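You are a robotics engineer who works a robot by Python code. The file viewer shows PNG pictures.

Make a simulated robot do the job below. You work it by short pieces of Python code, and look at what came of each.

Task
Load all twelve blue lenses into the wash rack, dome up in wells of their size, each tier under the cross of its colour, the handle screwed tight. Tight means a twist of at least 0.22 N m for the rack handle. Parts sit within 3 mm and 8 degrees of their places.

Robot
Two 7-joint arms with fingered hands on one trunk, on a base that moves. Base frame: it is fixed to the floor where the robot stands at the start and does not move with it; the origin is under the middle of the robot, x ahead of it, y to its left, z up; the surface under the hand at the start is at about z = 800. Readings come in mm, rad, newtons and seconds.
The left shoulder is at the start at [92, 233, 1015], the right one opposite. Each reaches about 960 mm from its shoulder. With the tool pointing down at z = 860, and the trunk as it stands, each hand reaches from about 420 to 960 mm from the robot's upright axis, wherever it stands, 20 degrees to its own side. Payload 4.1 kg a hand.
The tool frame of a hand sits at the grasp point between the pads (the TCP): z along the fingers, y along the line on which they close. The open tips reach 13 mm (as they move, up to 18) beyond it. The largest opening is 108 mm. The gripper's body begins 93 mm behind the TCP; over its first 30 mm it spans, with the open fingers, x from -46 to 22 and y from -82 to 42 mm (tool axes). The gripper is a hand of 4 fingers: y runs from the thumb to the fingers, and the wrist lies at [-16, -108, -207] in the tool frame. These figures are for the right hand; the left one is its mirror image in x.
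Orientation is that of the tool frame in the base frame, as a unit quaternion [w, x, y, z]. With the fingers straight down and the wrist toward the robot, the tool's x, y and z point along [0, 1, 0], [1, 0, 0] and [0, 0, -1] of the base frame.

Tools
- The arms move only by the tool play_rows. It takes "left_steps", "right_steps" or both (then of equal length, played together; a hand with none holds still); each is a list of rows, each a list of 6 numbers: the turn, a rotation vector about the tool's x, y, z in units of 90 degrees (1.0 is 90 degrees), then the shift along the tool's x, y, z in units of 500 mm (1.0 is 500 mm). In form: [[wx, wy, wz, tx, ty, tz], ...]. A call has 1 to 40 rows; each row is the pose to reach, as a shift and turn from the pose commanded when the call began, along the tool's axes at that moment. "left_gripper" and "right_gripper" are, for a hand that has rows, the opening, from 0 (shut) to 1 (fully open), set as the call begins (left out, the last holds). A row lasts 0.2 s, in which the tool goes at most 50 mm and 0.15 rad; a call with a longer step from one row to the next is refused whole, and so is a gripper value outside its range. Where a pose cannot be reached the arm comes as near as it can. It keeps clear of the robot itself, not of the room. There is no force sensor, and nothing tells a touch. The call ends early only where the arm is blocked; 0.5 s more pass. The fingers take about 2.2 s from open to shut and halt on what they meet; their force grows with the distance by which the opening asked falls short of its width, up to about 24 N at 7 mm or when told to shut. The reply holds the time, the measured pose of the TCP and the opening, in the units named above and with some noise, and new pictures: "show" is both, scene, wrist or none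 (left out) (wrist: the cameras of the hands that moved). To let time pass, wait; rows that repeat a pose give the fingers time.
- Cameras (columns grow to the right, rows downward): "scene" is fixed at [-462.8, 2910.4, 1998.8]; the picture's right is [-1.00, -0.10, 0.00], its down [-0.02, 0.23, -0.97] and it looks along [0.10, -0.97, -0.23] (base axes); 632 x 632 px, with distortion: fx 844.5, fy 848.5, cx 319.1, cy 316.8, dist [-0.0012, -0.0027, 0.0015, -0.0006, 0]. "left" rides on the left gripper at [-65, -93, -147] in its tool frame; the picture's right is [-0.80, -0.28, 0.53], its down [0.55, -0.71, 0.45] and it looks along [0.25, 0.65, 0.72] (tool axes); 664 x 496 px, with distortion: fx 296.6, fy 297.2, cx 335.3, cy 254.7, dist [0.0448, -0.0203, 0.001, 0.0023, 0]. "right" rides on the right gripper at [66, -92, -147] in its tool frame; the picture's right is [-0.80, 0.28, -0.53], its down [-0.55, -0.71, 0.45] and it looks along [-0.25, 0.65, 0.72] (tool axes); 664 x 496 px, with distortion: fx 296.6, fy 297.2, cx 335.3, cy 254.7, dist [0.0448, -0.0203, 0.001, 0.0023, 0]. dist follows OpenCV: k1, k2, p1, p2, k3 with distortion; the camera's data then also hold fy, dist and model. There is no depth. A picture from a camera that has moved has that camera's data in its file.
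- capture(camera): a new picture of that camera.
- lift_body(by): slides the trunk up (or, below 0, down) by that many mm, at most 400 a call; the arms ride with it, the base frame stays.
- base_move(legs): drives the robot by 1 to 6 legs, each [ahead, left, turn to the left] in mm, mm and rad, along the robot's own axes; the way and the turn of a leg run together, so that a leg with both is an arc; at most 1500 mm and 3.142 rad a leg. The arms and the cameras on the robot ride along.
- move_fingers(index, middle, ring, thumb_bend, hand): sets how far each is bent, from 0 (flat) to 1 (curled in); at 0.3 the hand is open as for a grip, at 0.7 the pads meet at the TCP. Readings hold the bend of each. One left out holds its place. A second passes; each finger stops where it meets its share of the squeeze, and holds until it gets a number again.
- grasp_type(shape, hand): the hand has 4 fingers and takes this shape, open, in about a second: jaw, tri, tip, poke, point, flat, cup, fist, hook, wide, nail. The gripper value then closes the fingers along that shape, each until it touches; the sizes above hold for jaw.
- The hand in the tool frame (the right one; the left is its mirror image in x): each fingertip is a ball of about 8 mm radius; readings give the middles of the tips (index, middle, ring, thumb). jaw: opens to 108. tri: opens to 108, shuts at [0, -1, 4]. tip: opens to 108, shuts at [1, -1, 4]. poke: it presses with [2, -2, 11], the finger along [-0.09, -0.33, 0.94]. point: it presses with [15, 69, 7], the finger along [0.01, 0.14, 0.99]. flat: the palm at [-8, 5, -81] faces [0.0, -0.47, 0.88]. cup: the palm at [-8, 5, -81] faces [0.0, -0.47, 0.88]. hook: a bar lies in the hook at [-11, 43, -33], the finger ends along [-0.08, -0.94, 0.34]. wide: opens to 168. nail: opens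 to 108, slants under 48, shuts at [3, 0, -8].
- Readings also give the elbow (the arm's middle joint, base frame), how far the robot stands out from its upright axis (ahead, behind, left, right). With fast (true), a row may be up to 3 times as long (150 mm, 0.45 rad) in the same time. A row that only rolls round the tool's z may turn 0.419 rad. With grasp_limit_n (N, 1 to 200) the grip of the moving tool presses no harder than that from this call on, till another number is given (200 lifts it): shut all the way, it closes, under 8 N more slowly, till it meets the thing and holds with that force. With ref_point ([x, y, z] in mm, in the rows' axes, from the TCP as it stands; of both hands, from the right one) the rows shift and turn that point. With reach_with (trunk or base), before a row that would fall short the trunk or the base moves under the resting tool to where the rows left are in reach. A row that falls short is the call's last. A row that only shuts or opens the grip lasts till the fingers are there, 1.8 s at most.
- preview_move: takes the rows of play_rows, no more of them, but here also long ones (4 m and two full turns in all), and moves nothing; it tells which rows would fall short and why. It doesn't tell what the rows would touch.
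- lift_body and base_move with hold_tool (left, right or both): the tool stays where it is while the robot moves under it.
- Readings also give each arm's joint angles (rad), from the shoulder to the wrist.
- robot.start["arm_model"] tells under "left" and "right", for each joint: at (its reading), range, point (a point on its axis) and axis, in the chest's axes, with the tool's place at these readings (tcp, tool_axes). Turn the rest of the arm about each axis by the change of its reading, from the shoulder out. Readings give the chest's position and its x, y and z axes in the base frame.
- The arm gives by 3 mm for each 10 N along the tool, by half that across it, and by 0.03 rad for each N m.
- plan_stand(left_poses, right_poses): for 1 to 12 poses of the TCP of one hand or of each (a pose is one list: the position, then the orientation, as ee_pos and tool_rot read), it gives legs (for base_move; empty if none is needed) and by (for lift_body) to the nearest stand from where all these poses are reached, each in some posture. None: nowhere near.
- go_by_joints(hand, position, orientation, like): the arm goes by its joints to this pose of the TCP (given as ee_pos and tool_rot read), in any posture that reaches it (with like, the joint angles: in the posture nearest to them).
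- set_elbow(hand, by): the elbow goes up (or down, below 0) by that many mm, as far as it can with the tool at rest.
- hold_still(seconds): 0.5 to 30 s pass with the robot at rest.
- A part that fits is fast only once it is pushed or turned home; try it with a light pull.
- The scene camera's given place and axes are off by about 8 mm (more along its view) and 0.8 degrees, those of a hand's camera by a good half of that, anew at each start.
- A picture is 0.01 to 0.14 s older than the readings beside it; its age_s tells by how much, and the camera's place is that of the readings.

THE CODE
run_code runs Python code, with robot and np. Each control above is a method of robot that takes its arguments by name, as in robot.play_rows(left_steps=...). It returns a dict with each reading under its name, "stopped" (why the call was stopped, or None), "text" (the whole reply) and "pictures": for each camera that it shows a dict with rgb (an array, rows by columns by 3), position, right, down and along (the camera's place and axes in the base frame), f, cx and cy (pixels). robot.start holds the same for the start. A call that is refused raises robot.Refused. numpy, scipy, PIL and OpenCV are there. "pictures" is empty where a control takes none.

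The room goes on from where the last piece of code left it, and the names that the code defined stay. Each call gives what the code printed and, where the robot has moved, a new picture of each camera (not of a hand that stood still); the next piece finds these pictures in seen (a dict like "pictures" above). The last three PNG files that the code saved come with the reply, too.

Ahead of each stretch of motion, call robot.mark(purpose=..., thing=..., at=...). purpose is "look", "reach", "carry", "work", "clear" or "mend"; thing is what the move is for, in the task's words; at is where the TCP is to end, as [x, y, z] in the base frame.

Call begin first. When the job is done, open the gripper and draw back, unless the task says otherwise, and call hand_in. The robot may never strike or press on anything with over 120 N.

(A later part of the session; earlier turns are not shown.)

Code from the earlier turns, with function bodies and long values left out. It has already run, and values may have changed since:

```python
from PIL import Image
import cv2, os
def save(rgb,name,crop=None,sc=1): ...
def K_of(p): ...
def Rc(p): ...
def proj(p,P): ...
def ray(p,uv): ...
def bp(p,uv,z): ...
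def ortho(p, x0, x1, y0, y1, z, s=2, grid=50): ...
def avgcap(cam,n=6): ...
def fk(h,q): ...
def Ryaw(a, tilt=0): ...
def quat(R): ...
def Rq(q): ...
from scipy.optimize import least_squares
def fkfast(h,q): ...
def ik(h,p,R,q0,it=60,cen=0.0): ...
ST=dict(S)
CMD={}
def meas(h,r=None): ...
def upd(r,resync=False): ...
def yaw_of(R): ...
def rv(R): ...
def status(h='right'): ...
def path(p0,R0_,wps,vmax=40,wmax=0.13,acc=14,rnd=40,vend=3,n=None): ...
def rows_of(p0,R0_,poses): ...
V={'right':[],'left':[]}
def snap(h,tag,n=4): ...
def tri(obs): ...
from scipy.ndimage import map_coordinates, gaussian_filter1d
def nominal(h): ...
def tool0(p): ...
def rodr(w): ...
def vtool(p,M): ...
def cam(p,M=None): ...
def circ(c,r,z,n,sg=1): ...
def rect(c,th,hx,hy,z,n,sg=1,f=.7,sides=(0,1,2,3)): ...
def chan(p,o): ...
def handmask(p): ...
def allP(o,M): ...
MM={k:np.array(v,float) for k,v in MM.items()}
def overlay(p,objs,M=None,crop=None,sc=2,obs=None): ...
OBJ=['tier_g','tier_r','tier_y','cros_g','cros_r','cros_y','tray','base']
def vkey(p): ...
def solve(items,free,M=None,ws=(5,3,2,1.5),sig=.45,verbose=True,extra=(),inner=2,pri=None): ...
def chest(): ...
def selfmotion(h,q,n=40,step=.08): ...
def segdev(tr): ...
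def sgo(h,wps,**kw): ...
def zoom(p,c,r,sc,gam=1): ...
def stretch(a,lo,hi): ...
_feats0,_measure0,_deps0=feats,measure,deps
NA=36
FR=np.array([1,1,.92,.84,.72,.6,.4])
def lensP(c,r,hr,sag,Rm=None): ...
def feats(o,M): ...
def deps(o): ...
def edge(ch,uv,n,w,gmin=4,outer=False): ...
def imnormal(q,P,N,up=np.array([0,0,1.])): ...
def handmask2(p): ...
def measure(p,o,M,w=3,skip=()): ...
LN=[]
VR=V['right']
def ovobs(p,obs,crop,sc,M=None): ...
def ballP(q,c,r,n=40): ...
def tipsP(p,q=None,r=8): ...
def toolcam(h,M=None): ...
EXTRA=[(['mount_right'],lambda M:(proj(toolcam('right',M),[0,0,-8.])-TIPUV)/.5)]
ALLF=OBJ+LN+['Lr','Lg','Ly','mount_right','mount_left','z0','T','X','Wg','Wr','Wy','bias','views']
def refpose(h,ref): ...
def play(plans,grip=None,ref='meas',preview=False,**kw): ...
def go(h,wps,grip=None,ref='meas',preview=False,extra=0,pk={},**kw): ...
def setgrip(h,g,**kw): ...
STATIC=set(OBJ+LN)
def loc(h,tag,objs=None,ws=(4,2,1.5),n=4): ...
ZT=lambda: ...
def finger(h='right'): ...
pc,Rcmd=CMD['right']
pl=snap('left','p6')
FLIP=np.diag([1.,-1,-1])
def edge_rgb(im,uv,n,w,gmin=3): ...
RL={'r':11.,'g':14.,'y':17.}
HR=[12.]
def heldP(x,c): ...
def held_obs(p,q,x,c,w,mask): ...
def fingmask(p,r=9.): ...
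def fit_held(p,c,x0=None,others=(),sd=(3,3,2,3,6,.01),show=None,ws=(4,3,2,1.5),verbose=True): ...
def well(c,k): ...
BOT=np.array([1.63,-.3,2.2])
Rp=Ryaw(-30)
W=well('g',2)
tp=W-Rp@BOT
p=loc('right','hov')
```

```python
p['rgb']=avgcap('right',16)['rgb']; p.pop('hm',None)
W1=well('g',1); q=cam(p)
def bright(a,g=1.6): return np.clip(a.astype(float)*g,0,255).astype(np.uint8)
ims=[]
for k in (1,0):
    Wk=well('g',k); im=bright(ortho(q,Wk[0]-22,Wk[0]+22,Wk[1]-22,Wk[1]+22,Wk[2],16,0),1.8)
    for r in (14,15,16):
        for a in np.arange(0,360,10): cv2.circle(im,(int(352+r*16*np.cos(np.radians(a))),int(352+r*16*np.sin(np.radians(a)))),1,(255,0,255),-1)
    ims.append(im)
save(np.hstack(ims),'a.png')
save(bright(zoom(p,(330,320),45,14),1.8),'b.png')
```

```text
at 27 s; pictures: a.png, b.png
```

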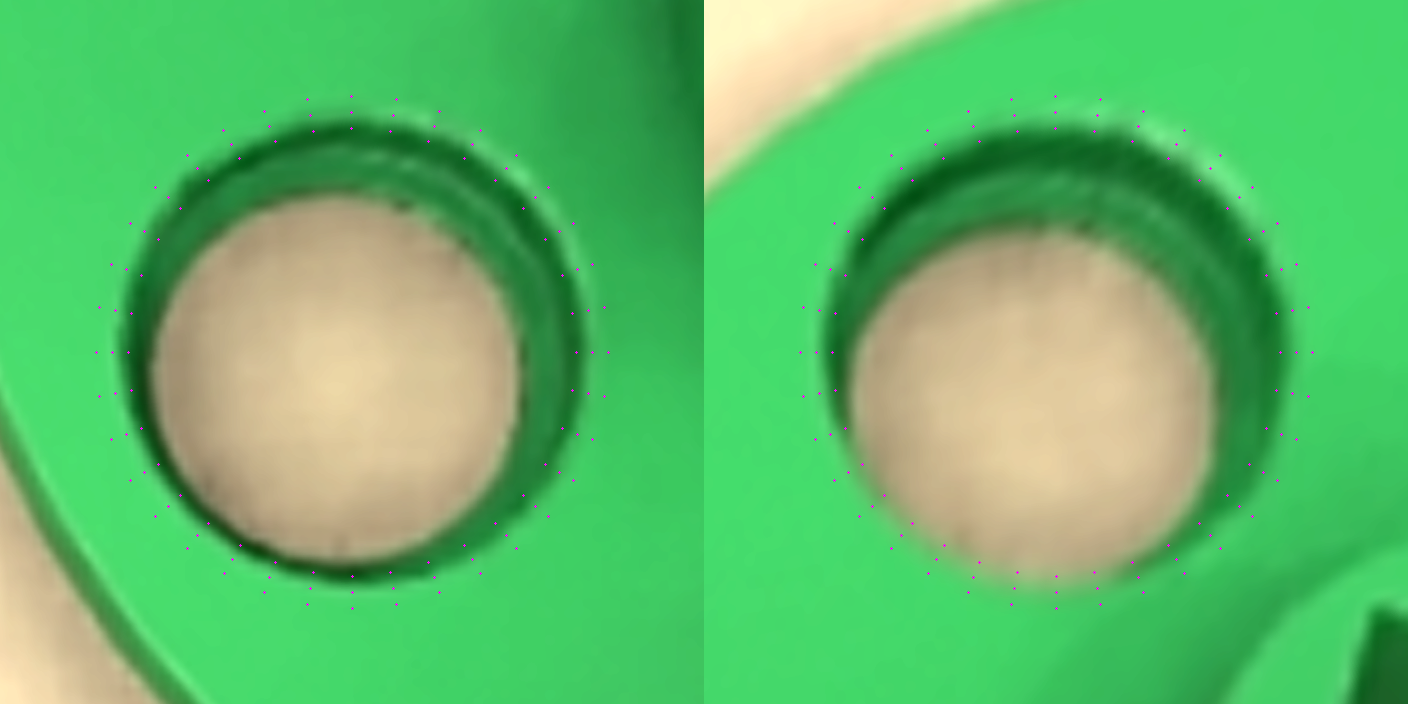

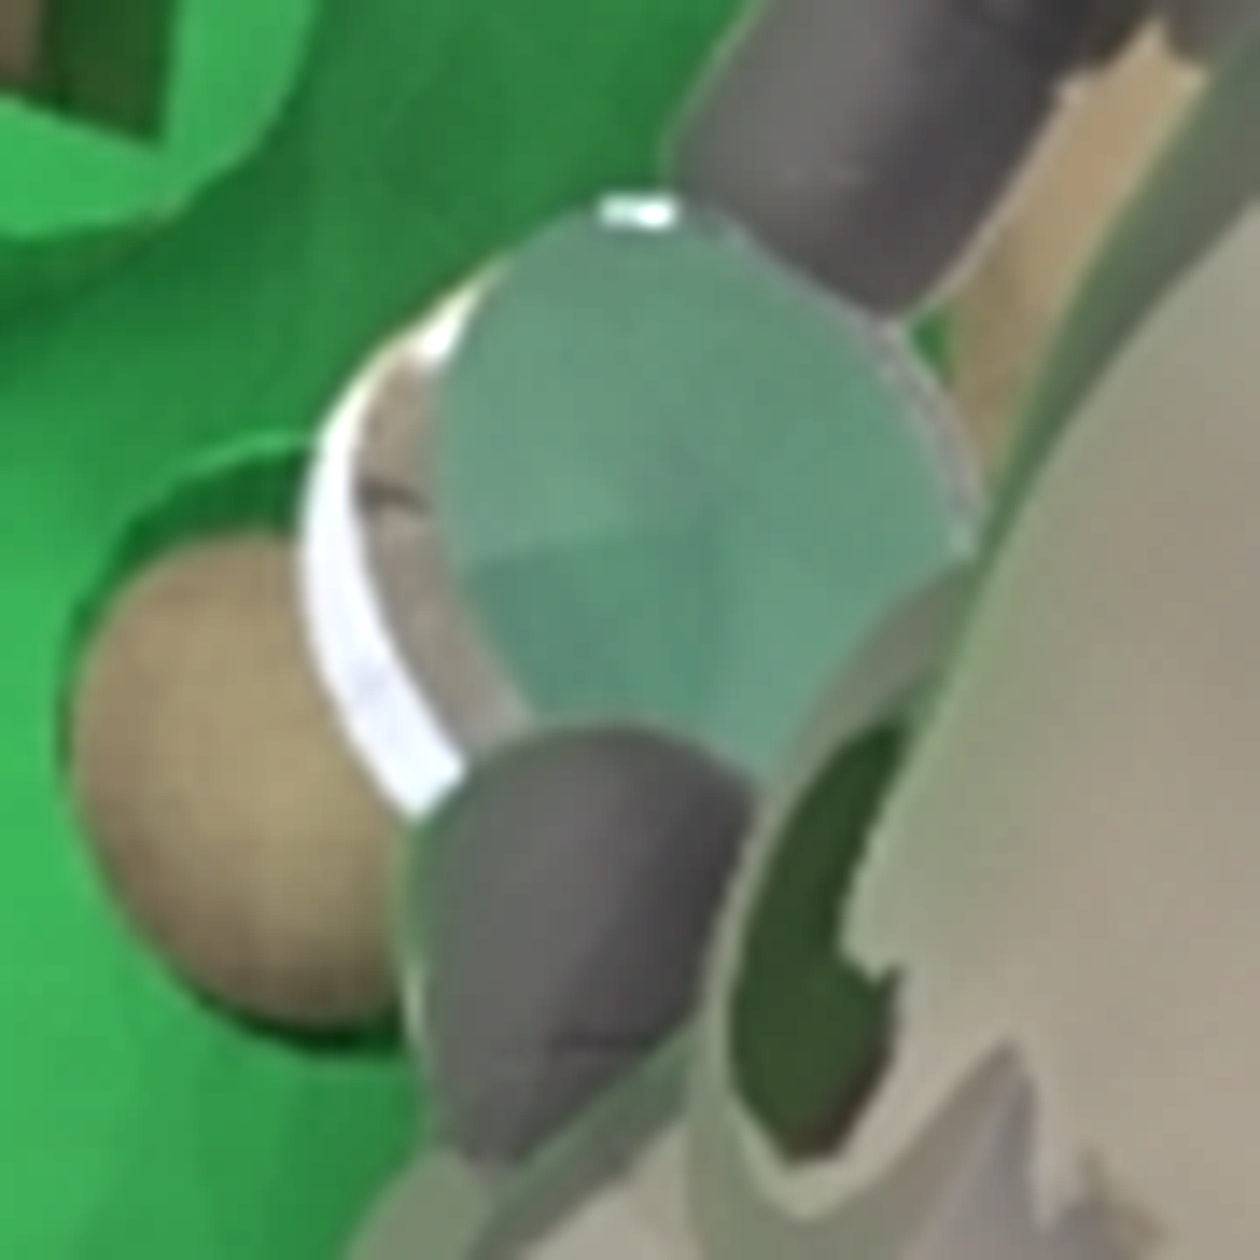

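```python
NA=72
def heldP(x,c):
    Rm=rodr([np.radians(x[3]),np.radians(x[4]),0])@FLIP
    P,N=lensP(np.array(x[:3]),RL[c]+x[6],x[5],2.5,Rm); return P,N@Rm.T,Rm[:,2]
def held_obs(p,q,x,c,w,mask,inner=True):
    P,N,up=heldP(x,c); nj=len(FR); U=proj(q,P).reshape(NA,nj,2); uv1,n1=imnormal(q,P[1::nj],N,up); out=[]; im=p['rgb'].astype(np.float32)
    im=np.dstack([im[...,0]*.7,im[...,2]*.7,(im[...,2]-im[...,0])*1.5,im[...,1]-im[...,0]])
    for i in range(NA):
        j=np.argmax(U[i]@n1[i]); cand=[j]
        if inner and j==0 and (U[i,0]-U[i,1])@n1[i]>5: cand.append(1)
        for j in cand:
            uv=U[i,j]
            if mask(uv): continue
            e=edge_rgb(im[...,:3] if len(cand)==1 or j==0 else im[...,[0,2,3]],uv,n1[i],w if j==cand[0] else min(w,2.5),2.5)
            if e is not None: out.append((i*nj+j,*e,*n1[i]))
    return np.array(out).reshape(-1,5)
def fit_held(p,c,x0,others=(),sd=(2,2,.3,3,4,.01,.01),show=None,ws=(4,3,2,1.5),verbose=True,inner=True,fr=8.5):
    q=toolcam(p['hand']); fm=fingmask(p,fr); mid=(p['tips'][0]+p['tips'][3])/2
    x0=np.array(x0,float); x=x0.copy(); sd=np.array(sd,float)
    t,R=vtool(p,MM); cams=[(p,q,lambda uv:fm[int(uv[1]+.5),int(uv[0]+.5)])]
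    for o,mk in others:
        qo=cam(o); qo['position']=R.T@(qo['position']-t)
        for k in('right','down','along'): qo[k]=R.T@qo[k]
        cams.append((o,qo,mk))
    for w in ws:
        ob=[held_obs(pp,qq,x,c,w,mk,inner and pp is p) for pp,qq,mk in cams]
        def res(x):
            P=heldP(x,c)[0]; r=[(np.sum((proj(qq,P[d[:,0].astype(int)])-d[:,1:3])*d[:,3:5],1))/.4 for (pp,qq,mk),d in zip(cams,ob)]
            r=np.concatenate(r); k=max(w/3,.5)/.4; r=np.sign(r)*k*np.sqrt(np.log1p((r/k)**2))
            return np.r_[r,(x-x0)/sd]
        s=least_squares(res,x); x=s.x
    C=np.linalg.inv(s.jac.T@s.jac); P,N,up=heldP(x,c); bot=x[:3]-up*x[5]
    if verbose: print('held',np.round(x,2),'+-',np.round(np.sqrt(np.diag(C)),2),'n',[len(d) for d in ob],'rms %.2f'%(s.fun[:-7].std()*.4),'bottom',np.round(bot,2),'mid',np.round(mid,1))
    ims=[]
    for (pp,qq,mk),d in zip(cams,ob):
        cc=proj(qq,x[:3]).astype(int); crop=(cc[0]-45,cc[1]-40,cc[0]+40,cc[1]+45); sc=8
        im=np.array(Image.fromarray(pp['rgb']).crop(crop).resize((85*sc,85*sc),Image.BICUBIC)); im=bright(im,min(1.7,225/np.percentile(im,98)))
        for u in (proj(qq,np.vstack([P[0::len(FR)],P[1::len(FR)]]))+.5-crop[:2])*sc-.5: cv2.circle(im,(int(round(u[0])),int(round(u[1]))),1,(0,255,255),-1)
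        for u in (d[:,1:3]+.5-crop[:2])*sc-.5: cv2.circle(im,(int(round(u[0])),int(round(u[1]))),2,(255,0,255),-1)
        ims.append(im)
    global HIM; HIM=np.hstack(ims)
    if show: save(HIM,show)
    return x,bot,up
pv=[v for v in VR if v['tag'].startswith('lift_')][0]
x,bot,up=fit_held(p,'g',[1.7,0,-7.8,0,0,11,0],sd=(2,2,.3,3,4,2,.3)); a=HIM
x,bot,up=fit_held(pv,'g',[1.7,0,-7.8,0,0,11,0],sd=(2,2,2,3,4,2,.3),others=[(pl,lambda uv: uv[1]<124 and uv[0]<560 or uv[0]<541)]); save(np.hstack([a,HIM]),'a.png')
```

```text
held [ 1.54  1.19 -7.82  0.5  -0.44 12.06  0.03] +- [0.21 0.24 0.3  1.21 0.69 0.43 0.2 ] n [47] rms 0.14 bottom [1.45 1.09 4.23] mid [ 0.8 -0.3 -8.4]
held [ 2.08  0.22 -8.34  4.07 -0.23 10.72 -0.38] +- [0.25 0.11 0.27 1.05 0.87 0.29 0.19] n [40, 29] rms 0.22 bottom [ 2.03 -0.54  2.36] mid [ 1.8  0.8 -8.1]
at 27 s; pictures: none, as the robot has not moved
```

```python
save(np.hstack([a,HIM]),'b.png')
_m0=_measure0
def measure(p,o,M,w=3,skip=()):
    if o.startswith('lens'): return measure_l(p,o,M,w,skip)
    d=_m0(p,o,M,w,skip)
    if o.startswith('tier') and len(d):
        # wells: luminance of the top face against the darker wall or lip, where the lip shows
        q=cam(p,M); off=0; keep=np.ones(len(d),bool); new=[]; hm=handmask(p); ch=p['rgb'][...,{'g':1,'r':0,'y':0}[o[5]]].astype(np.float32)
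        for name,P,N,sh in feats(o,M):
            if name.startswith('well'):
                sel=(d[:,0]>=off)&(d[:,0]<off+len(P)); uv,n=imnormal(q,P,N); px=np.sum(n*(proj(q,P+N)-uv),1)
                lip=np.sum(n*(proj(q,P+N*2.7-[0,0,3.])-uv),1); lip2=np.sum(n*(proj(q,P+N*2.7-[0,0,5.])-uv),1); band=np.maximum(lip,lip2)
                for i in range(len(P)):
                    if band[i]>0: keep&=d[:,0]!=off+i
                    if band[i]>2.5 and name not in skip and 6<uv[i,0]<657 and 6<uv[i,1]<489 and not hm[int(uv[i,1]+.5),int(uv[i,0]+.5)]:
                        e=edge(ch,uv[i],n[i],min(w,2.5),3)
                        if e is not None: new.append((off+i,*e,*n[i]))
            off+=len(P)
        d=np.vstack([d[keep],np.array(new).reshape(-1,5)])
    return d
def measure_l(p,o,M,w=3,skip=()):
    q=cam(p,M); ch=-p['rgb'][...,0].astype(np.float32); hm=handmask2(p); (_,P,N,_),(_,Pp,Np,_)=feats(o,M); nj=len(FR)
    v=Pp.mean(0)-q['position']; v=v[:2]/np.linalg.norm(v[:2]); far=N[:,:2]@v; out=[]
    uv1,n1=imnormal(q,P[1::nj],N); uvp,np_=imnormal(q,Pp,Np); U=proj(q,P).reshape(NA,nj,2)
    for i in range(0,NA,2):
        if far[i]>.25:
            j=1+np.argmax(U[i,1:]@n1[i]); uv,n,idx=U[i,j],n1[i],i*nj+j
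            if (uv-uvp[i])@n<1: continue
        elif far[i]<.0: uv,n,idx=uvp[i],np_[i],NA*nj+i
        else: continue
        if not(6<uv[0]<657 and 6<uv[1]<489) or hm[int(uv[1]+.5),int(uv[0]+.5)]: continue
        e=edge(ch,uv,n,w)
        if e is not None: out.append((idx,*e,*n))
    return np.array(out).reshape(-1,5)
def handmask(p):
    if 'hm' in p: return p['hm']
    im=cv2.GaussianBlur(p['rgb'].astype(np.float32),(0,0),.7); mx=im.max(2); mn=im.min(2); grey=((mx-mn)<.2*mx+4)
    poly=np.zeros(grey.shape,np.uint8); pts=np.array([[664,150],[420,160],[325,225],[300,290],[300,340],[275,440],[300,470],[370,450],[430,410],[520,496],[664,496]])
    if p['hand']=='left': pts[:,0]=668-pts[:,0]
    cv2.fillPoly(poly,[pts.astype(np.int32)],1)
    m=cv2.morphologyEx((grey&(poly>0)).astype(np.uint8),cv2.MORPH_OPEN,np.ones((3,3)))
    m=cv2.morphologyEx(m,cv2.MORPH_CLOSE,np.ones((9,9)))
    if p.get('held'): cv2.circle(m,(331,316),int(p['held']*1.65+4),1,-1)
    p['hm']=cv2.dilate(m,np.ones((7,7)))>0; return p['hm']
p['held']=14; p.pop('hm',None)
MM['Wg'][0]=14.5; MM['Wr'][0]=11.5; MM['Wy'][0]=17.5
ITEMS=[(v,o) for v in VR+V['left'][:4] for o in OBJ]
LI=[(v,o) for v in VR[3:7] for o in LN]
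obs=solve(ITEMS+LI,ALLF,ws=(2,1.5),verbose=0,extra=EXTRA)
for k in OBJ+['mount_right','mount_left','z0','T','X','Wg','Wr','Wy','Lg','bias']+[vkey(v) for v in VR]: print(k,np.round(MM[k],2))
save(bright(ovobs(p,obs,(155,185,380,390),6),1.4),'c.png')
```

```text
tier_g [ 752.78 -497.6   -14.77]
tier_r [635.5  -76.   -56.64]
tier_y [ 434.57 -537.18   25.54]
cros_g [ 741.41 -323.55  -31.29]
cros_r [ 589.18 -257.1    16.99]
cros_y [641.63 183.35  40.4 ]
tray [437.2  -35.86   0.64  81.22 107.18   5.47]
base [ 422.87 -302.75   63.12   10.35]
mount_right [-2.25  0.75 -2.16 -2.24 -2.49 -7.91]
mount_left [ 1.02  2.18 -0.24 -3.32 -3.96  3.84]
z0 [801.4]
T [ 5.22 18.62 63.55 17.17 42.39]
X [ 2.36 11.4  57.45  4.5  17.1 ]
Wg [14.66 10.36]
Wr [11.74  8.37]
Wy [17.71  6.26]
Lg [13.93 15.74  9.07  3.  ]
bias [0.16 0.19]
v_right_start [ 0.03  0.01 -0.36 -0.07 -0.06 -0.21]
v_right_lift [ 0.33  0.27  0.28  0.17 -0.59  0.32]
v_right_base [ 0.08 -0.02  0.46  0.47 -1.04  0.56]
v_right_way1 [-0.05  0.23 -0.49  0.3  -0.03  0.54]
v_right_way2 [ 0.69 -0.54 -0.17 -1.2   0.01 -1.02]
v_right_way3 [-0.98  0.06 -0.11 -0.39  0.08 -0.38]
v_right_tray1 [-0.24 -0.11 -0.61 -0.3   0.51  0.4 ]
v_right_down_7 [-0.55  0.18 -0.24 -0.47 -0.2  -0.16]
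v_right_down2_8 [-0.14 -0.5   0.77  0.32  0.24  0.07]
v_right_pinch_9 [ 0.5   0.79  0.35 -0.3   0.15  0.37]
v_right_lift_10 [ 0.34 -0.08  0.48  0.61 -0.11 -0.23]
v_right_hov_11 [ 0.09 -0.16 -0.39  0.05  0.2  -0.1 ]
at 27 s; pictures: c.png
```

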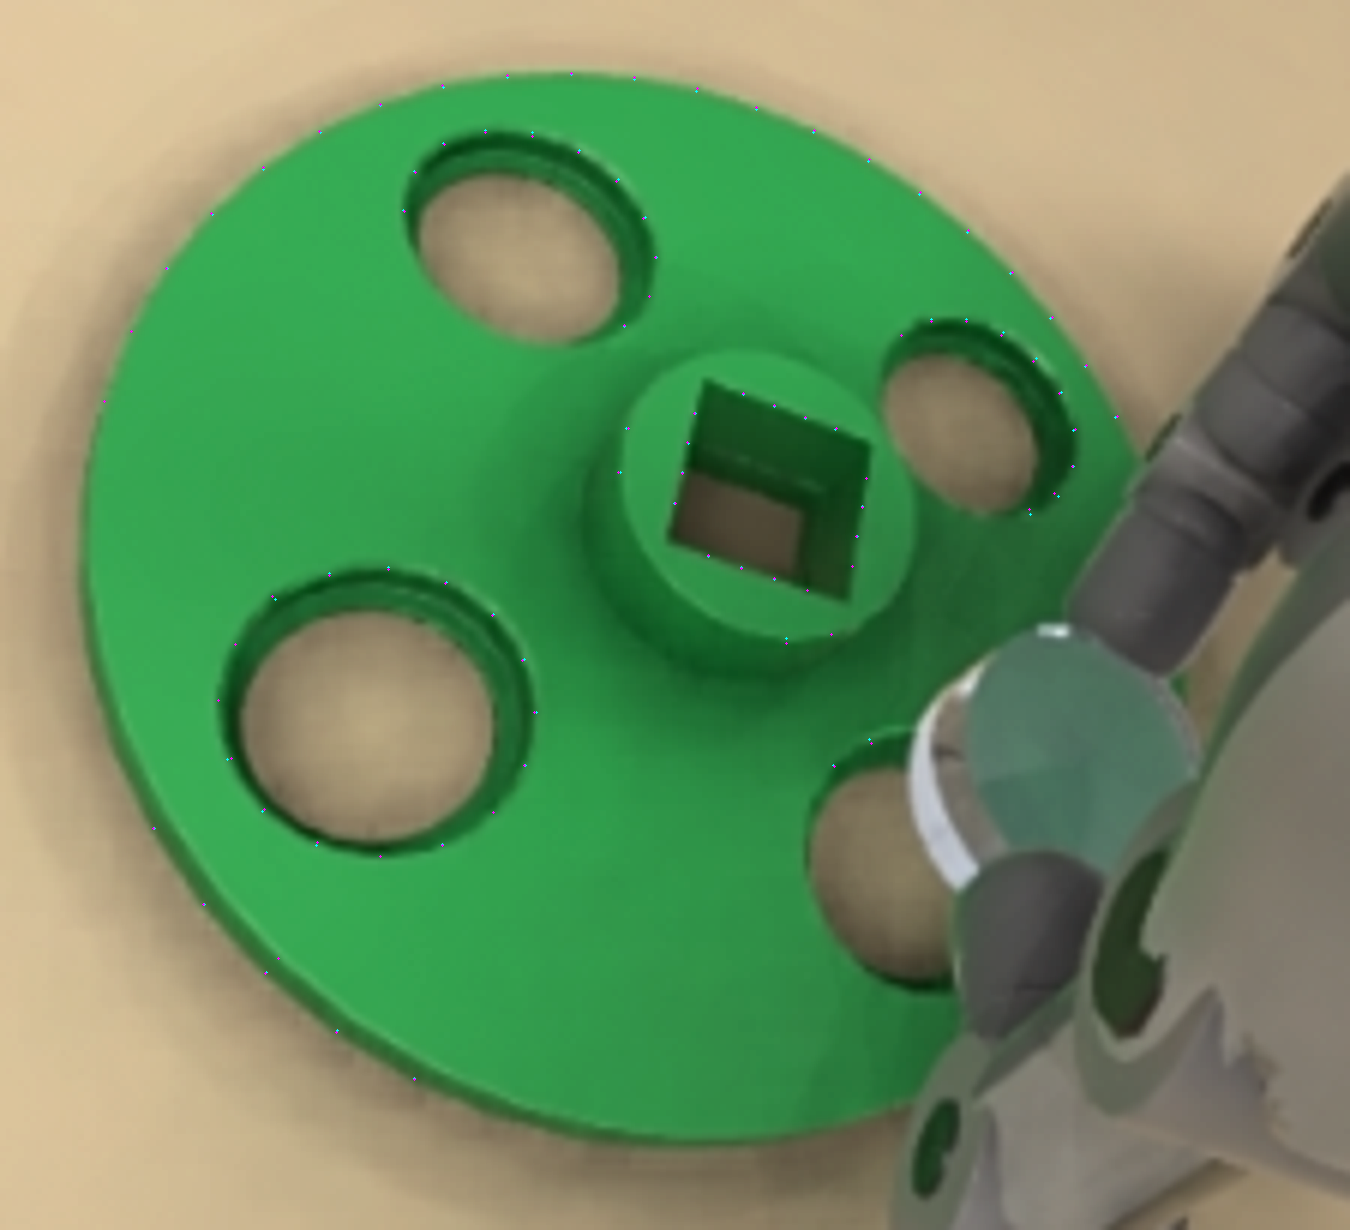

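```python
HR[0]=12.
x,bot,up=fit_held(p,'g',[1.9,.6,-8.6,0,0,12,0],sd=(2,2,.2,2,2,.01,.01),ws=(2,1.5))
Rp=Ryaw(-30); W=well('g',2); tp=W-Rp@bot; print('target',tp,'now',vtool(p,MM)[0])
sgo('right',[(tp+[0,0,1.5],Rp)],ref='vis',pk=dict(vmax=8,acc=4,vend=1.5)); status()
def loc(h,tag,objs=None,ws=(4,2,1.5),n=4,held=None):
    p=snap(h,tag+'_%d'%len(V[h]),n); p['held']=held; it=[(p,o) for o in (objs or STATIC)]
    ob=solve(it,['views'],ws=ws,verbose=0); p['obs']=ob; t,R=vtool(p,MM)
    print(tag,'vis pos',np.round(t,2),'yaw %.2f'%yaw_of(R),'z-axis',np.round(R[:,2],4),'d',np.round(MM[vkey(p)],1),'n',sum(len(o[2]) for o in ob),'vis-cmd',np.round(t-CMD[h][0],2)); return p
p=loc('right','near',held=14)
x,bot,up=fit_held(p,'g',x,sd=(2,2,.2,2,2,.01,.01),ws=(2,1.5),show='a.png')
t,R=vtool(p,MM); print('lens bottom - well',np.round(t+R@bot-W,2))
save(bright(overlay(p,[circ(W,14.7,W[2],72)[0]],crop=(280,270,380,370),sc=10),1.6),'b.png')
```

```text
held [ 1.82  0.79 -8.57  0.69 -0.46 12.   -0.  ] +- [0.09 0.14 0.19 0.62 0.49 0.01 0.01] n [46] rms 0.13 bottom [1.73 0.64 3.43] mid [ 0.8 -0.3 -8.4]
target [ 714.7404578  -520.11220027  810.05452983] now [ 715.56839975 -521.04684204  831.2210389 ]
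right t 28.6 pos [ 712.6 -519.1  809.4] yaw -29.7 z-axis [-0.002 -0.001 -1.   ] meas-cmd [-1.5  0.3 -2.2] [-0.001  0.003  0.001] grip 22.0 q [ 0.96  0.81 -0.94  1.35  0.62 -1.29  1.25]
near vis pos [ 713.05 -519.87  810.56] yaw -29.70 z-axis [-0.0021 -0.0028 -1.    ] d [ 0.7 -0.4  0.3  0.2  0.1 -0.2] n 89 vis-cmd [-1.1  -0.47 -1.02]
held [ 2.16  0.8  -8.55  0.37 -0.14 12.   -0.  ] +- [0.09 0.14 0.19 0.59 0.49 0.01 0.01] n [48] rms 0.13 bottom [2.13 0.72 3.45] mid [ 1.6  0.1 -8.5]
lens bottom - well [-1.44  0.55  0.49]
at 29 s; pictures: scene, right, a.png, b.png
```

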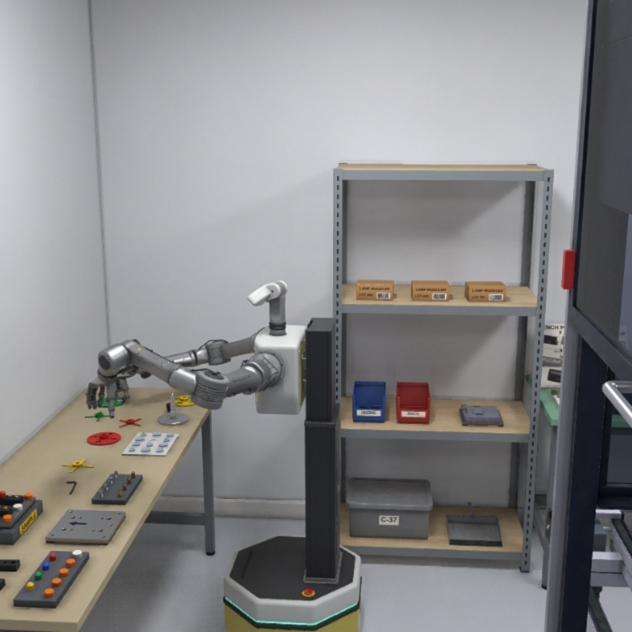

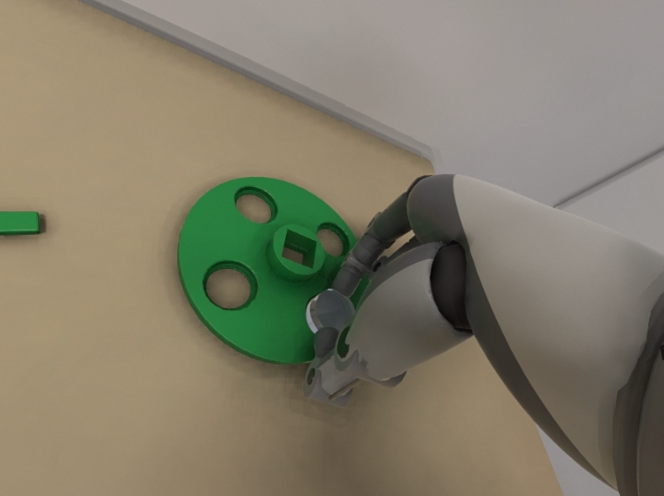

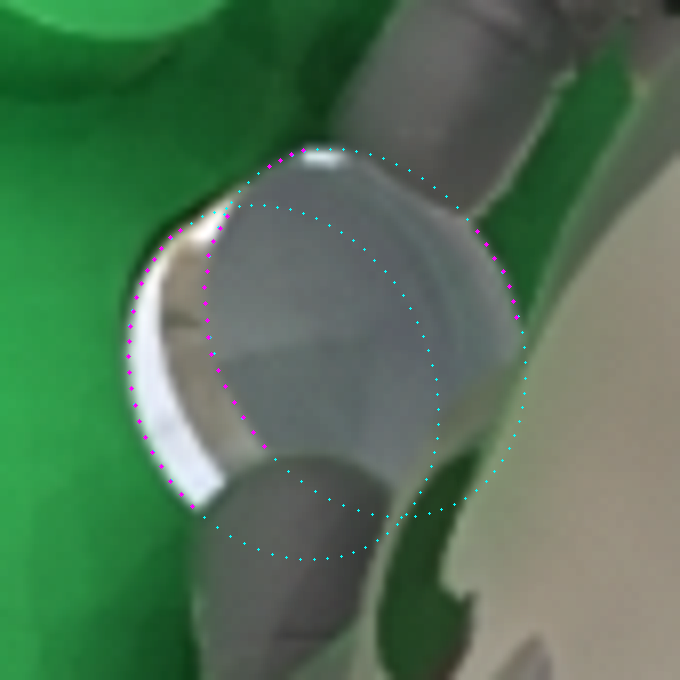

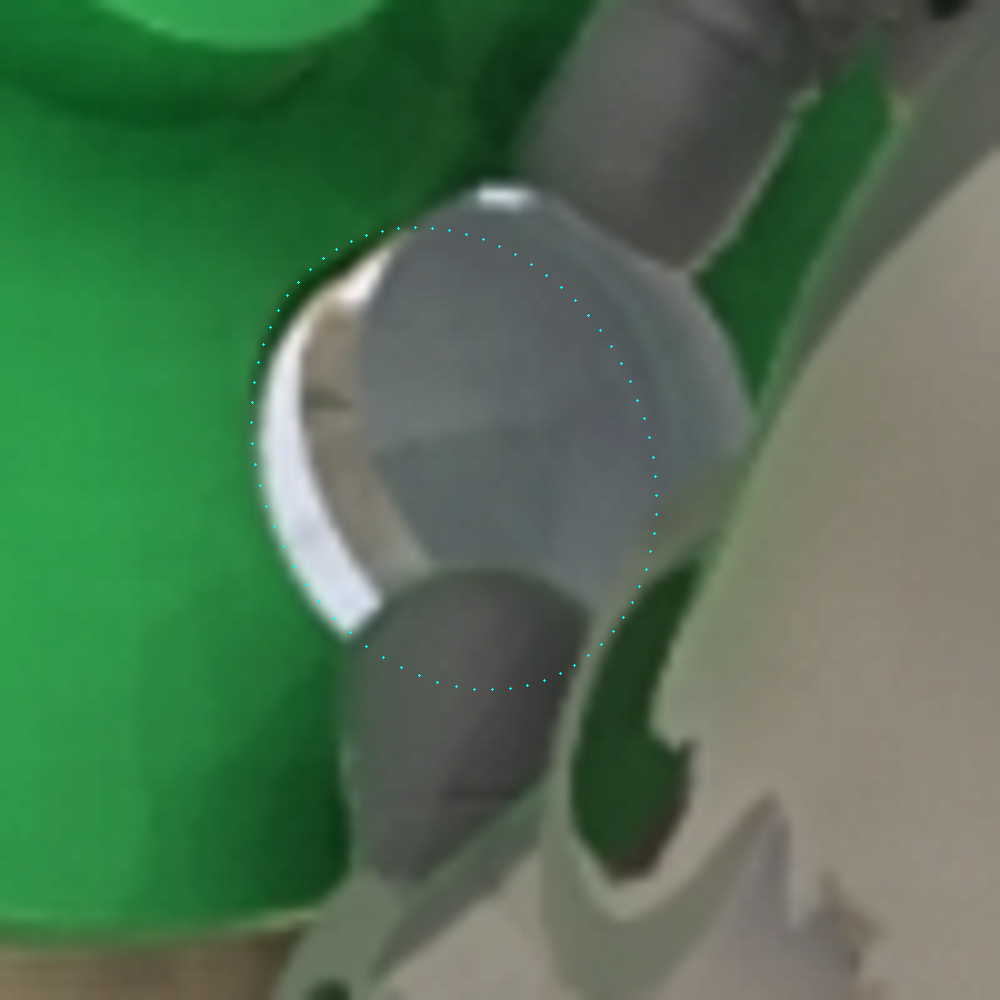

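```python
t,R=vtool(p,MM); tp=W-R@bot
play({'right':[(tp+[0,0,.6],R),(tp+[0,0,-.6],R),(tp+[0,0,-2.2],R)]},ref='vis'); status(); finger()
p=loc('right','in',held=14)
x,bot,up=fit_held(p,'g',x,sd=(2,2,.5,3,3,.01,.01),ws=(2,1.5),show='a.png')
t,R=vtool(p,MM); print('lens bottom - well',np.round(t+R@bot-W,2))
save(bright(overlay(p,[circ(W,14.7,W[2],72)[0]],crop=(280,270,380,370),sc=10),1.6),'b.png')
```

```text
right t 29.7 pos [ 714.6 -519.8  809.2] yaw -29.7 z-axis [-0.002 -0.001 -1.   ] meas-cmd [-1.   0.1  0.3] [-0.001  0.003  0.001] grip 22.0 q [ 0.96  0.81 -0.94  1.33  0.62 -1.28  1.24]
tips [[3.3, 19.5, -7.9], [-9.9, -3.5, -63.8], [-26.7, -4.2, -71.2], [-0.1, -19.3, -9.1]] w 22.0 bend [0.7, 1.0, 1.0, 0.28]
in vis pos [ 715.04 -520.11  808.59] yaw -29.72 z-axis [-0.0031 -0.0011 -1.    ] d [ 0.6 -0.4 -0.   0.1  0.2  0.1] n 89 vis-cmd [-0.55 -0.16 -0.31]
held [ 1.8   1.39 -7.93 -0.33 -1.11 12.   -0.  ] +- [0.16 0.28 0.43 0.69 0.55 0.01 0.01] n [46] rms 0.23 bottom [1.57 1.46 4.07] mid [ 1.6  0.1 -8.5]
lens bottom - well [ 0.91 -0.53 -2.11]
at 30 s; pictures: scene, a.png, b.png
```

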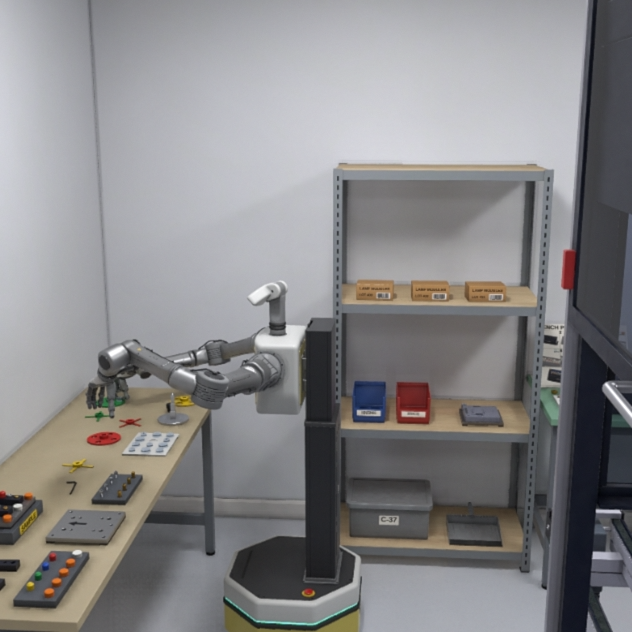

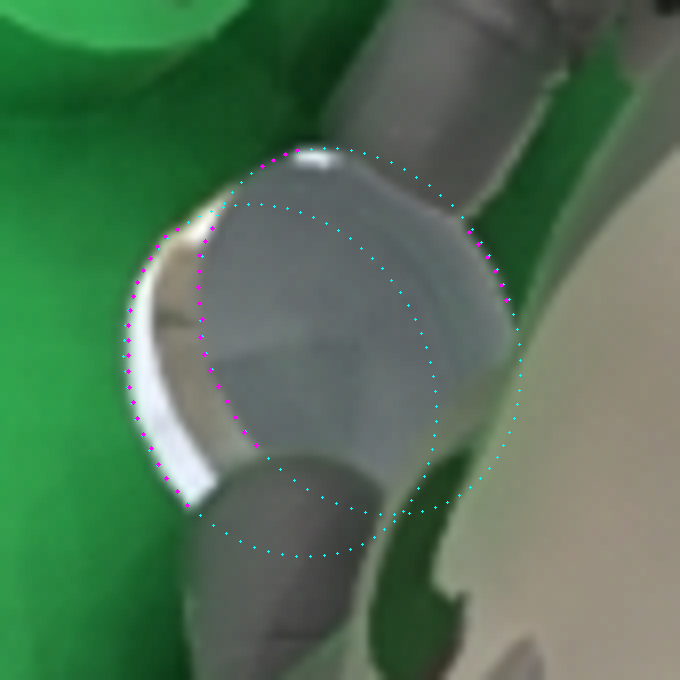

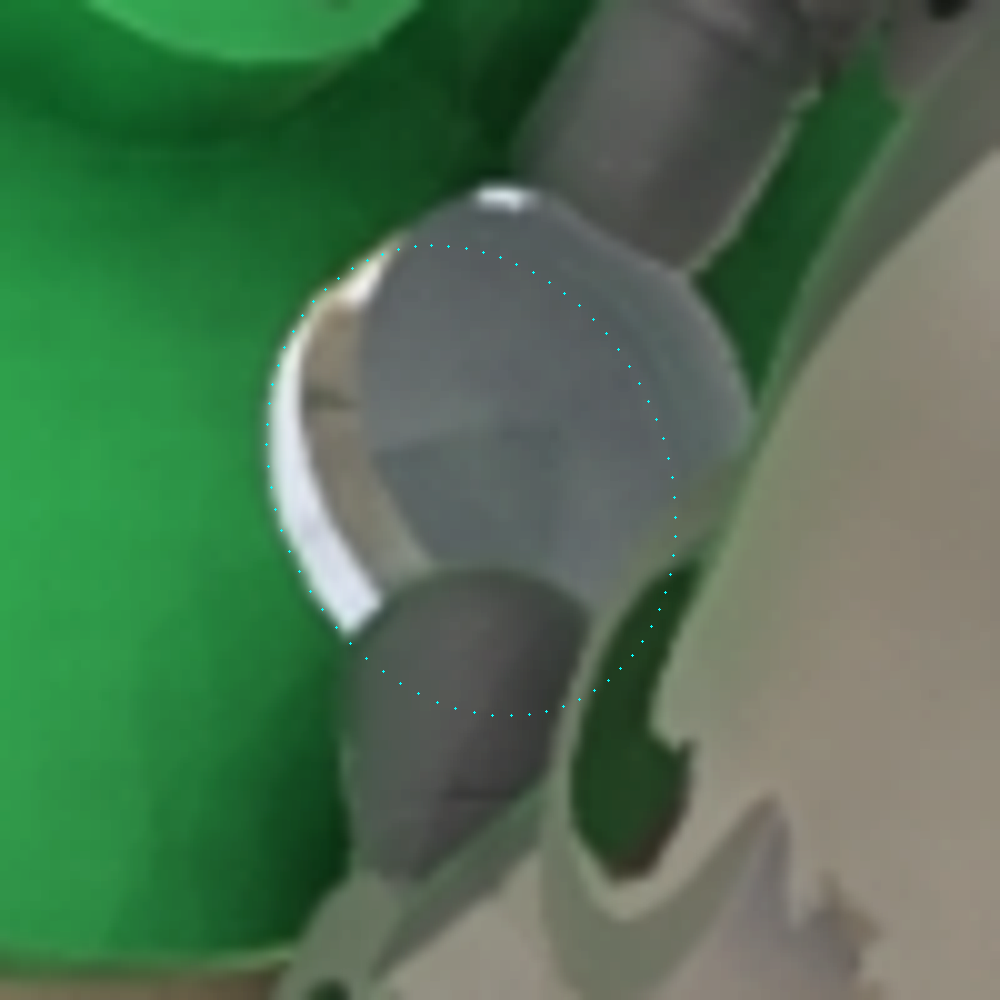

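```python
robot.mark(purpose='clear',thing='first medium blue lens',at=[715,-520,850])
setgrip('right',0.35); status(); finger()
p=loc('right','rel',held=14)
t,R=vtool(p,MM)
Pl,_=lensP(W+[0,0,9.],14,12,2.5)
save(bright(overlay(p,[circ(W,14.7,W[2],72)[0],Pl[1::len(FR)]],crop=(280,270,380,370),sc=10),1.6),'b.png')
```

```text
right t 31.4 pos [ 714.5 -519.8  809.4] yaw -29.7 z-axis [-0.002 -0.001 -1.   ] meas-cmd [-1.1  0.1  0.5] [-0.001  0.003  0.001] grip 37.4 q [ 0.96  0.81 -0.94  1.33  0.62 -1.28  1.24]
tips [[0.8, 26.7, -6.9], [-9.9, -3.3, -51.5], [-26.5, -7.0, -60.6], [-0.9, -27.4, -9.3]] w 37.4 bend [0.63, 0.93, 0.95, 0.28]
rel vis pos [ 714.99 -520.19  808.74] yaw -29.74 z-axis [-0.003  -0.0013 -1.    ] d [ 0.6 -0.5 -0.1  0.1  0.2 -0.2] n 89 vis-cmd [-0.61 -0.24 -0.17]
at 31 s; pictures: scene, right, b.png
```

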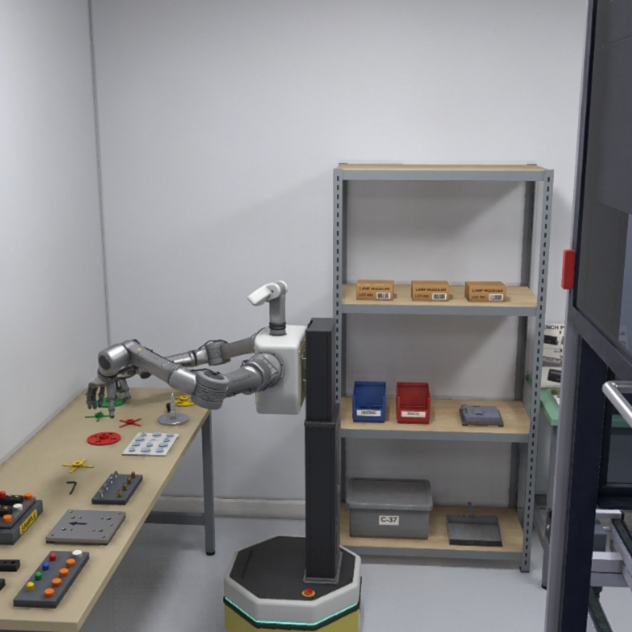

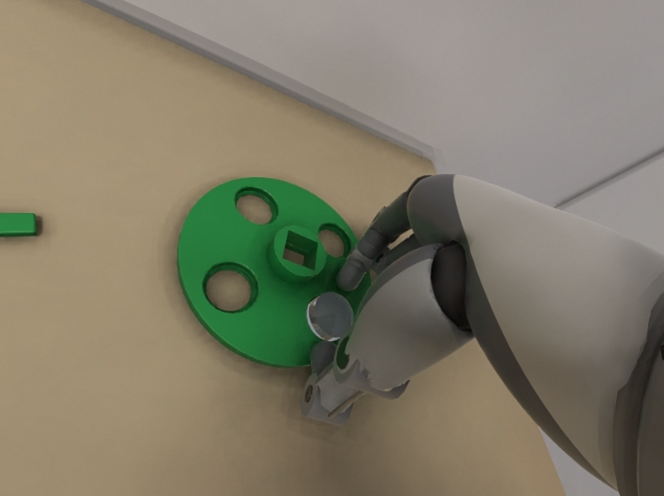

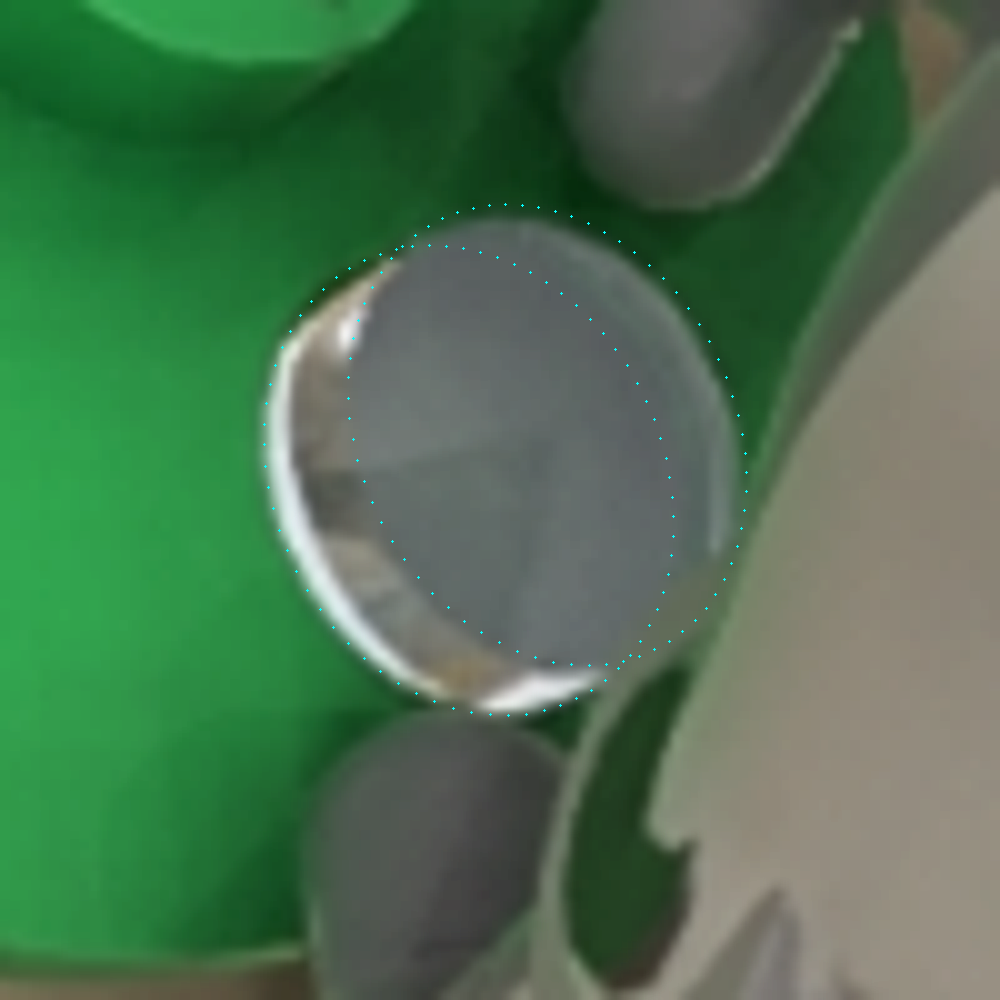

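```python
ZT=lambda: MM['z0'][0]+MM['tray'][5]
def fl(v): return [round(float(x),1) for x in v]
NAME={'r':'small','g':'medium','y':'large'}; COL={'r':'red','g':'green','y':'yellow'}
OPEN={'r':.30,'g':.35,'y':.41}; PIN={'r':np.array([1.9,.4,0]),'g':np.array([1.4,.4,0]),'y':np.array([.8,.3,0])}
def reach_lens(o,via,yaw=45,grip=None):
    c=o[5]; Rg=Ryaw(yaw); tg=np.array([*MM[o][:2],ZT()+.9])-Rg@PIN[c]; pc,Rc_=CMD['right']
    robot.mark(purpose='reach',thing=NAME[c]+' blue lens',at=fl(tg))
    sgo('right',[(pc+[0,0,55],Rc_)]+via+[(tg+[0,0,60],Rg),(tg+[0,0,1.8],Rg)],ref='cmd',grip=grip,pk=dict(rnd=45,vend=2,acc=14,vmax=45))
    p=loc('right','pre'); t,R=vtool(p,MM); e=R.T@(tg-t); print('err tool',np.round(e,2),'elbow',ST['right_elbow'],np.round(ST['right_joint angles'],2))
    if np.linalg.norm(e[:2])>4 or abs(e[2])>4.5: raise RuntimeError('off')
    if abs(e[0])>.8 or abs(e[1])>1.2 or abs(e[2])>.6:
        play({'right':[(tg,R)]},ref='vis'); p=loc('right','pre2'); t,R=vtool(p,MM); print('err tool',np.round(R.T@(tg-t),2))
    return p
def pinch(o):
    c=o[5]; setgrip('right',0,grasp_limit_n=8); finger(); STATIC.discard(o)
    p=loc('right','pinch',held=RL[c]); t,R=vtool(p,MM)
    global XH; XH=np.r_[R.T@(np.array([*MM[o][:2],ZT()+9.07])-t),0,0,12,0]; print('expected in hand',np.round(XH,2)); return p
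p=reach_lens('lens_g21',[([620,-290,890],Ryaw(10))])
p=pinch('lens_g21')
save(overlay(p,tipsP(p),crop=(270,230,410,400),sc=6),'a.png')
```

```text
pre vis pos [489.86  -9.63 808.56] yaw 45.19 z-axis [-0.0034 -0.0016 -1.    ] d [-0.2  0.2 -0.5 -0.9 -0.1  0.4] n 278 vis-cmd [ 0.02  0.65 -1.02]
err tool [-0.44 -0.47  0.79] elbow [344.1, -428.9, 967.0] [ 1.09  0.34 -1.22  1.82  0.66 -1.23  0.87]
pre2 vis pos [489.21 -11.16 808.39] yaw 45.15 z-axis [-0.0028  0.0005 -1.    ] d [-0.1  0.7  0.3 -0.1 -0.8 -0.5] n 290 vis-cmd [-0.61 -0.24 -0.4 ]
err tool [0.18 1.07 0.61]
tips [[2.2, 18.8, -7.3], [-9.3, -3.3, -57.2], [-27.0, -7.1, -65.7], [0.2, -18.8, -8.9]] w 23.0 bend [0.7, 0.97, 0.99, 0.3]
pinch vis pos [488.9  -11.12 808.04] yaw 45.16 z-axis [-0.0037 -0.0004 -1.    ] d [-0.1  0.7  0.3 -0.  -1.5 -0.5] n 281 vis-cmd [-0.92 -0.2  -0.75]
expected in hand [ 1.35  1.64 -7.91  0.    0.   12.    0.  ]
at 38 s; pictures: scene, right, a.png
```

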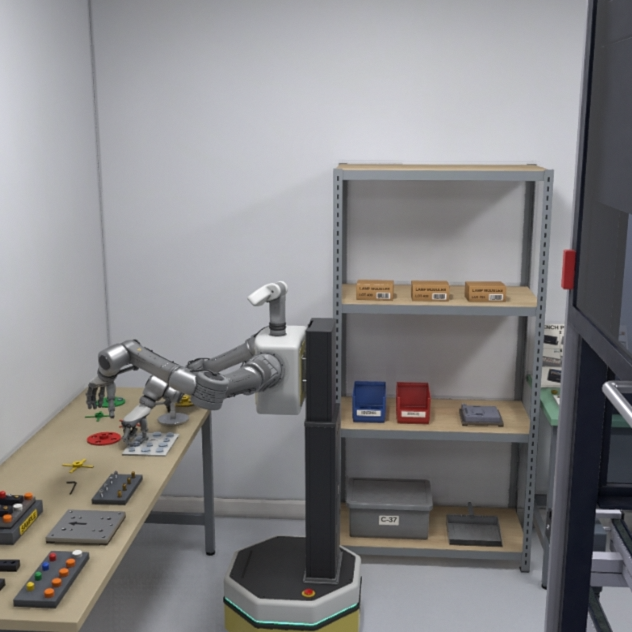

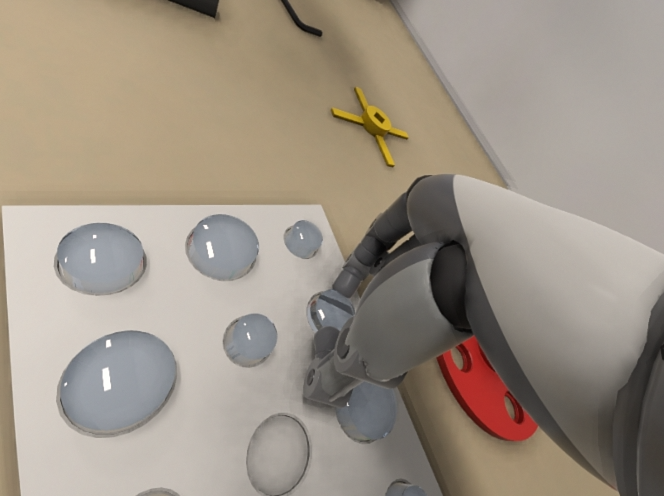

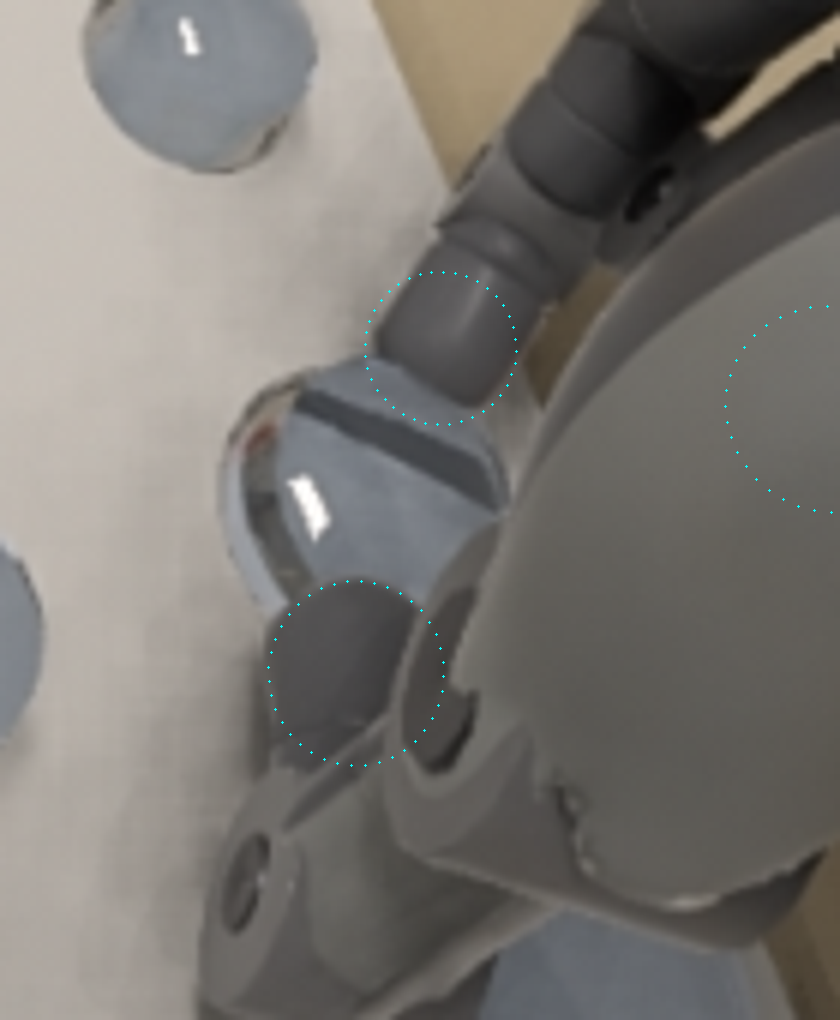

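```python
def fake(p,t,R):
    q={k:v for k,v in p.items() if k not in('tool0','obs')}; q['tag']='fake'; q['tool0']=(t,R); return q
ph=[v for v in VR if v['tag'].startswith('near')][0]
ims=[]
for k,yw in [(0,-30),(0,-60),(1,30),(3,30)]:
    Rp=Ryaw(yw); ims.append(overlay(fake(ph,well('g',k)-Rp@[1.8,.6,3.4]+[0,0,1.5],Rp),['tier_g','cros_g'],sc=1.1))
save(np.vstack([np.hstack(ims[:2]),np.hstack(ims[2:])]),'a.png')
```

```text
at 38 s; pictures: a.png
```

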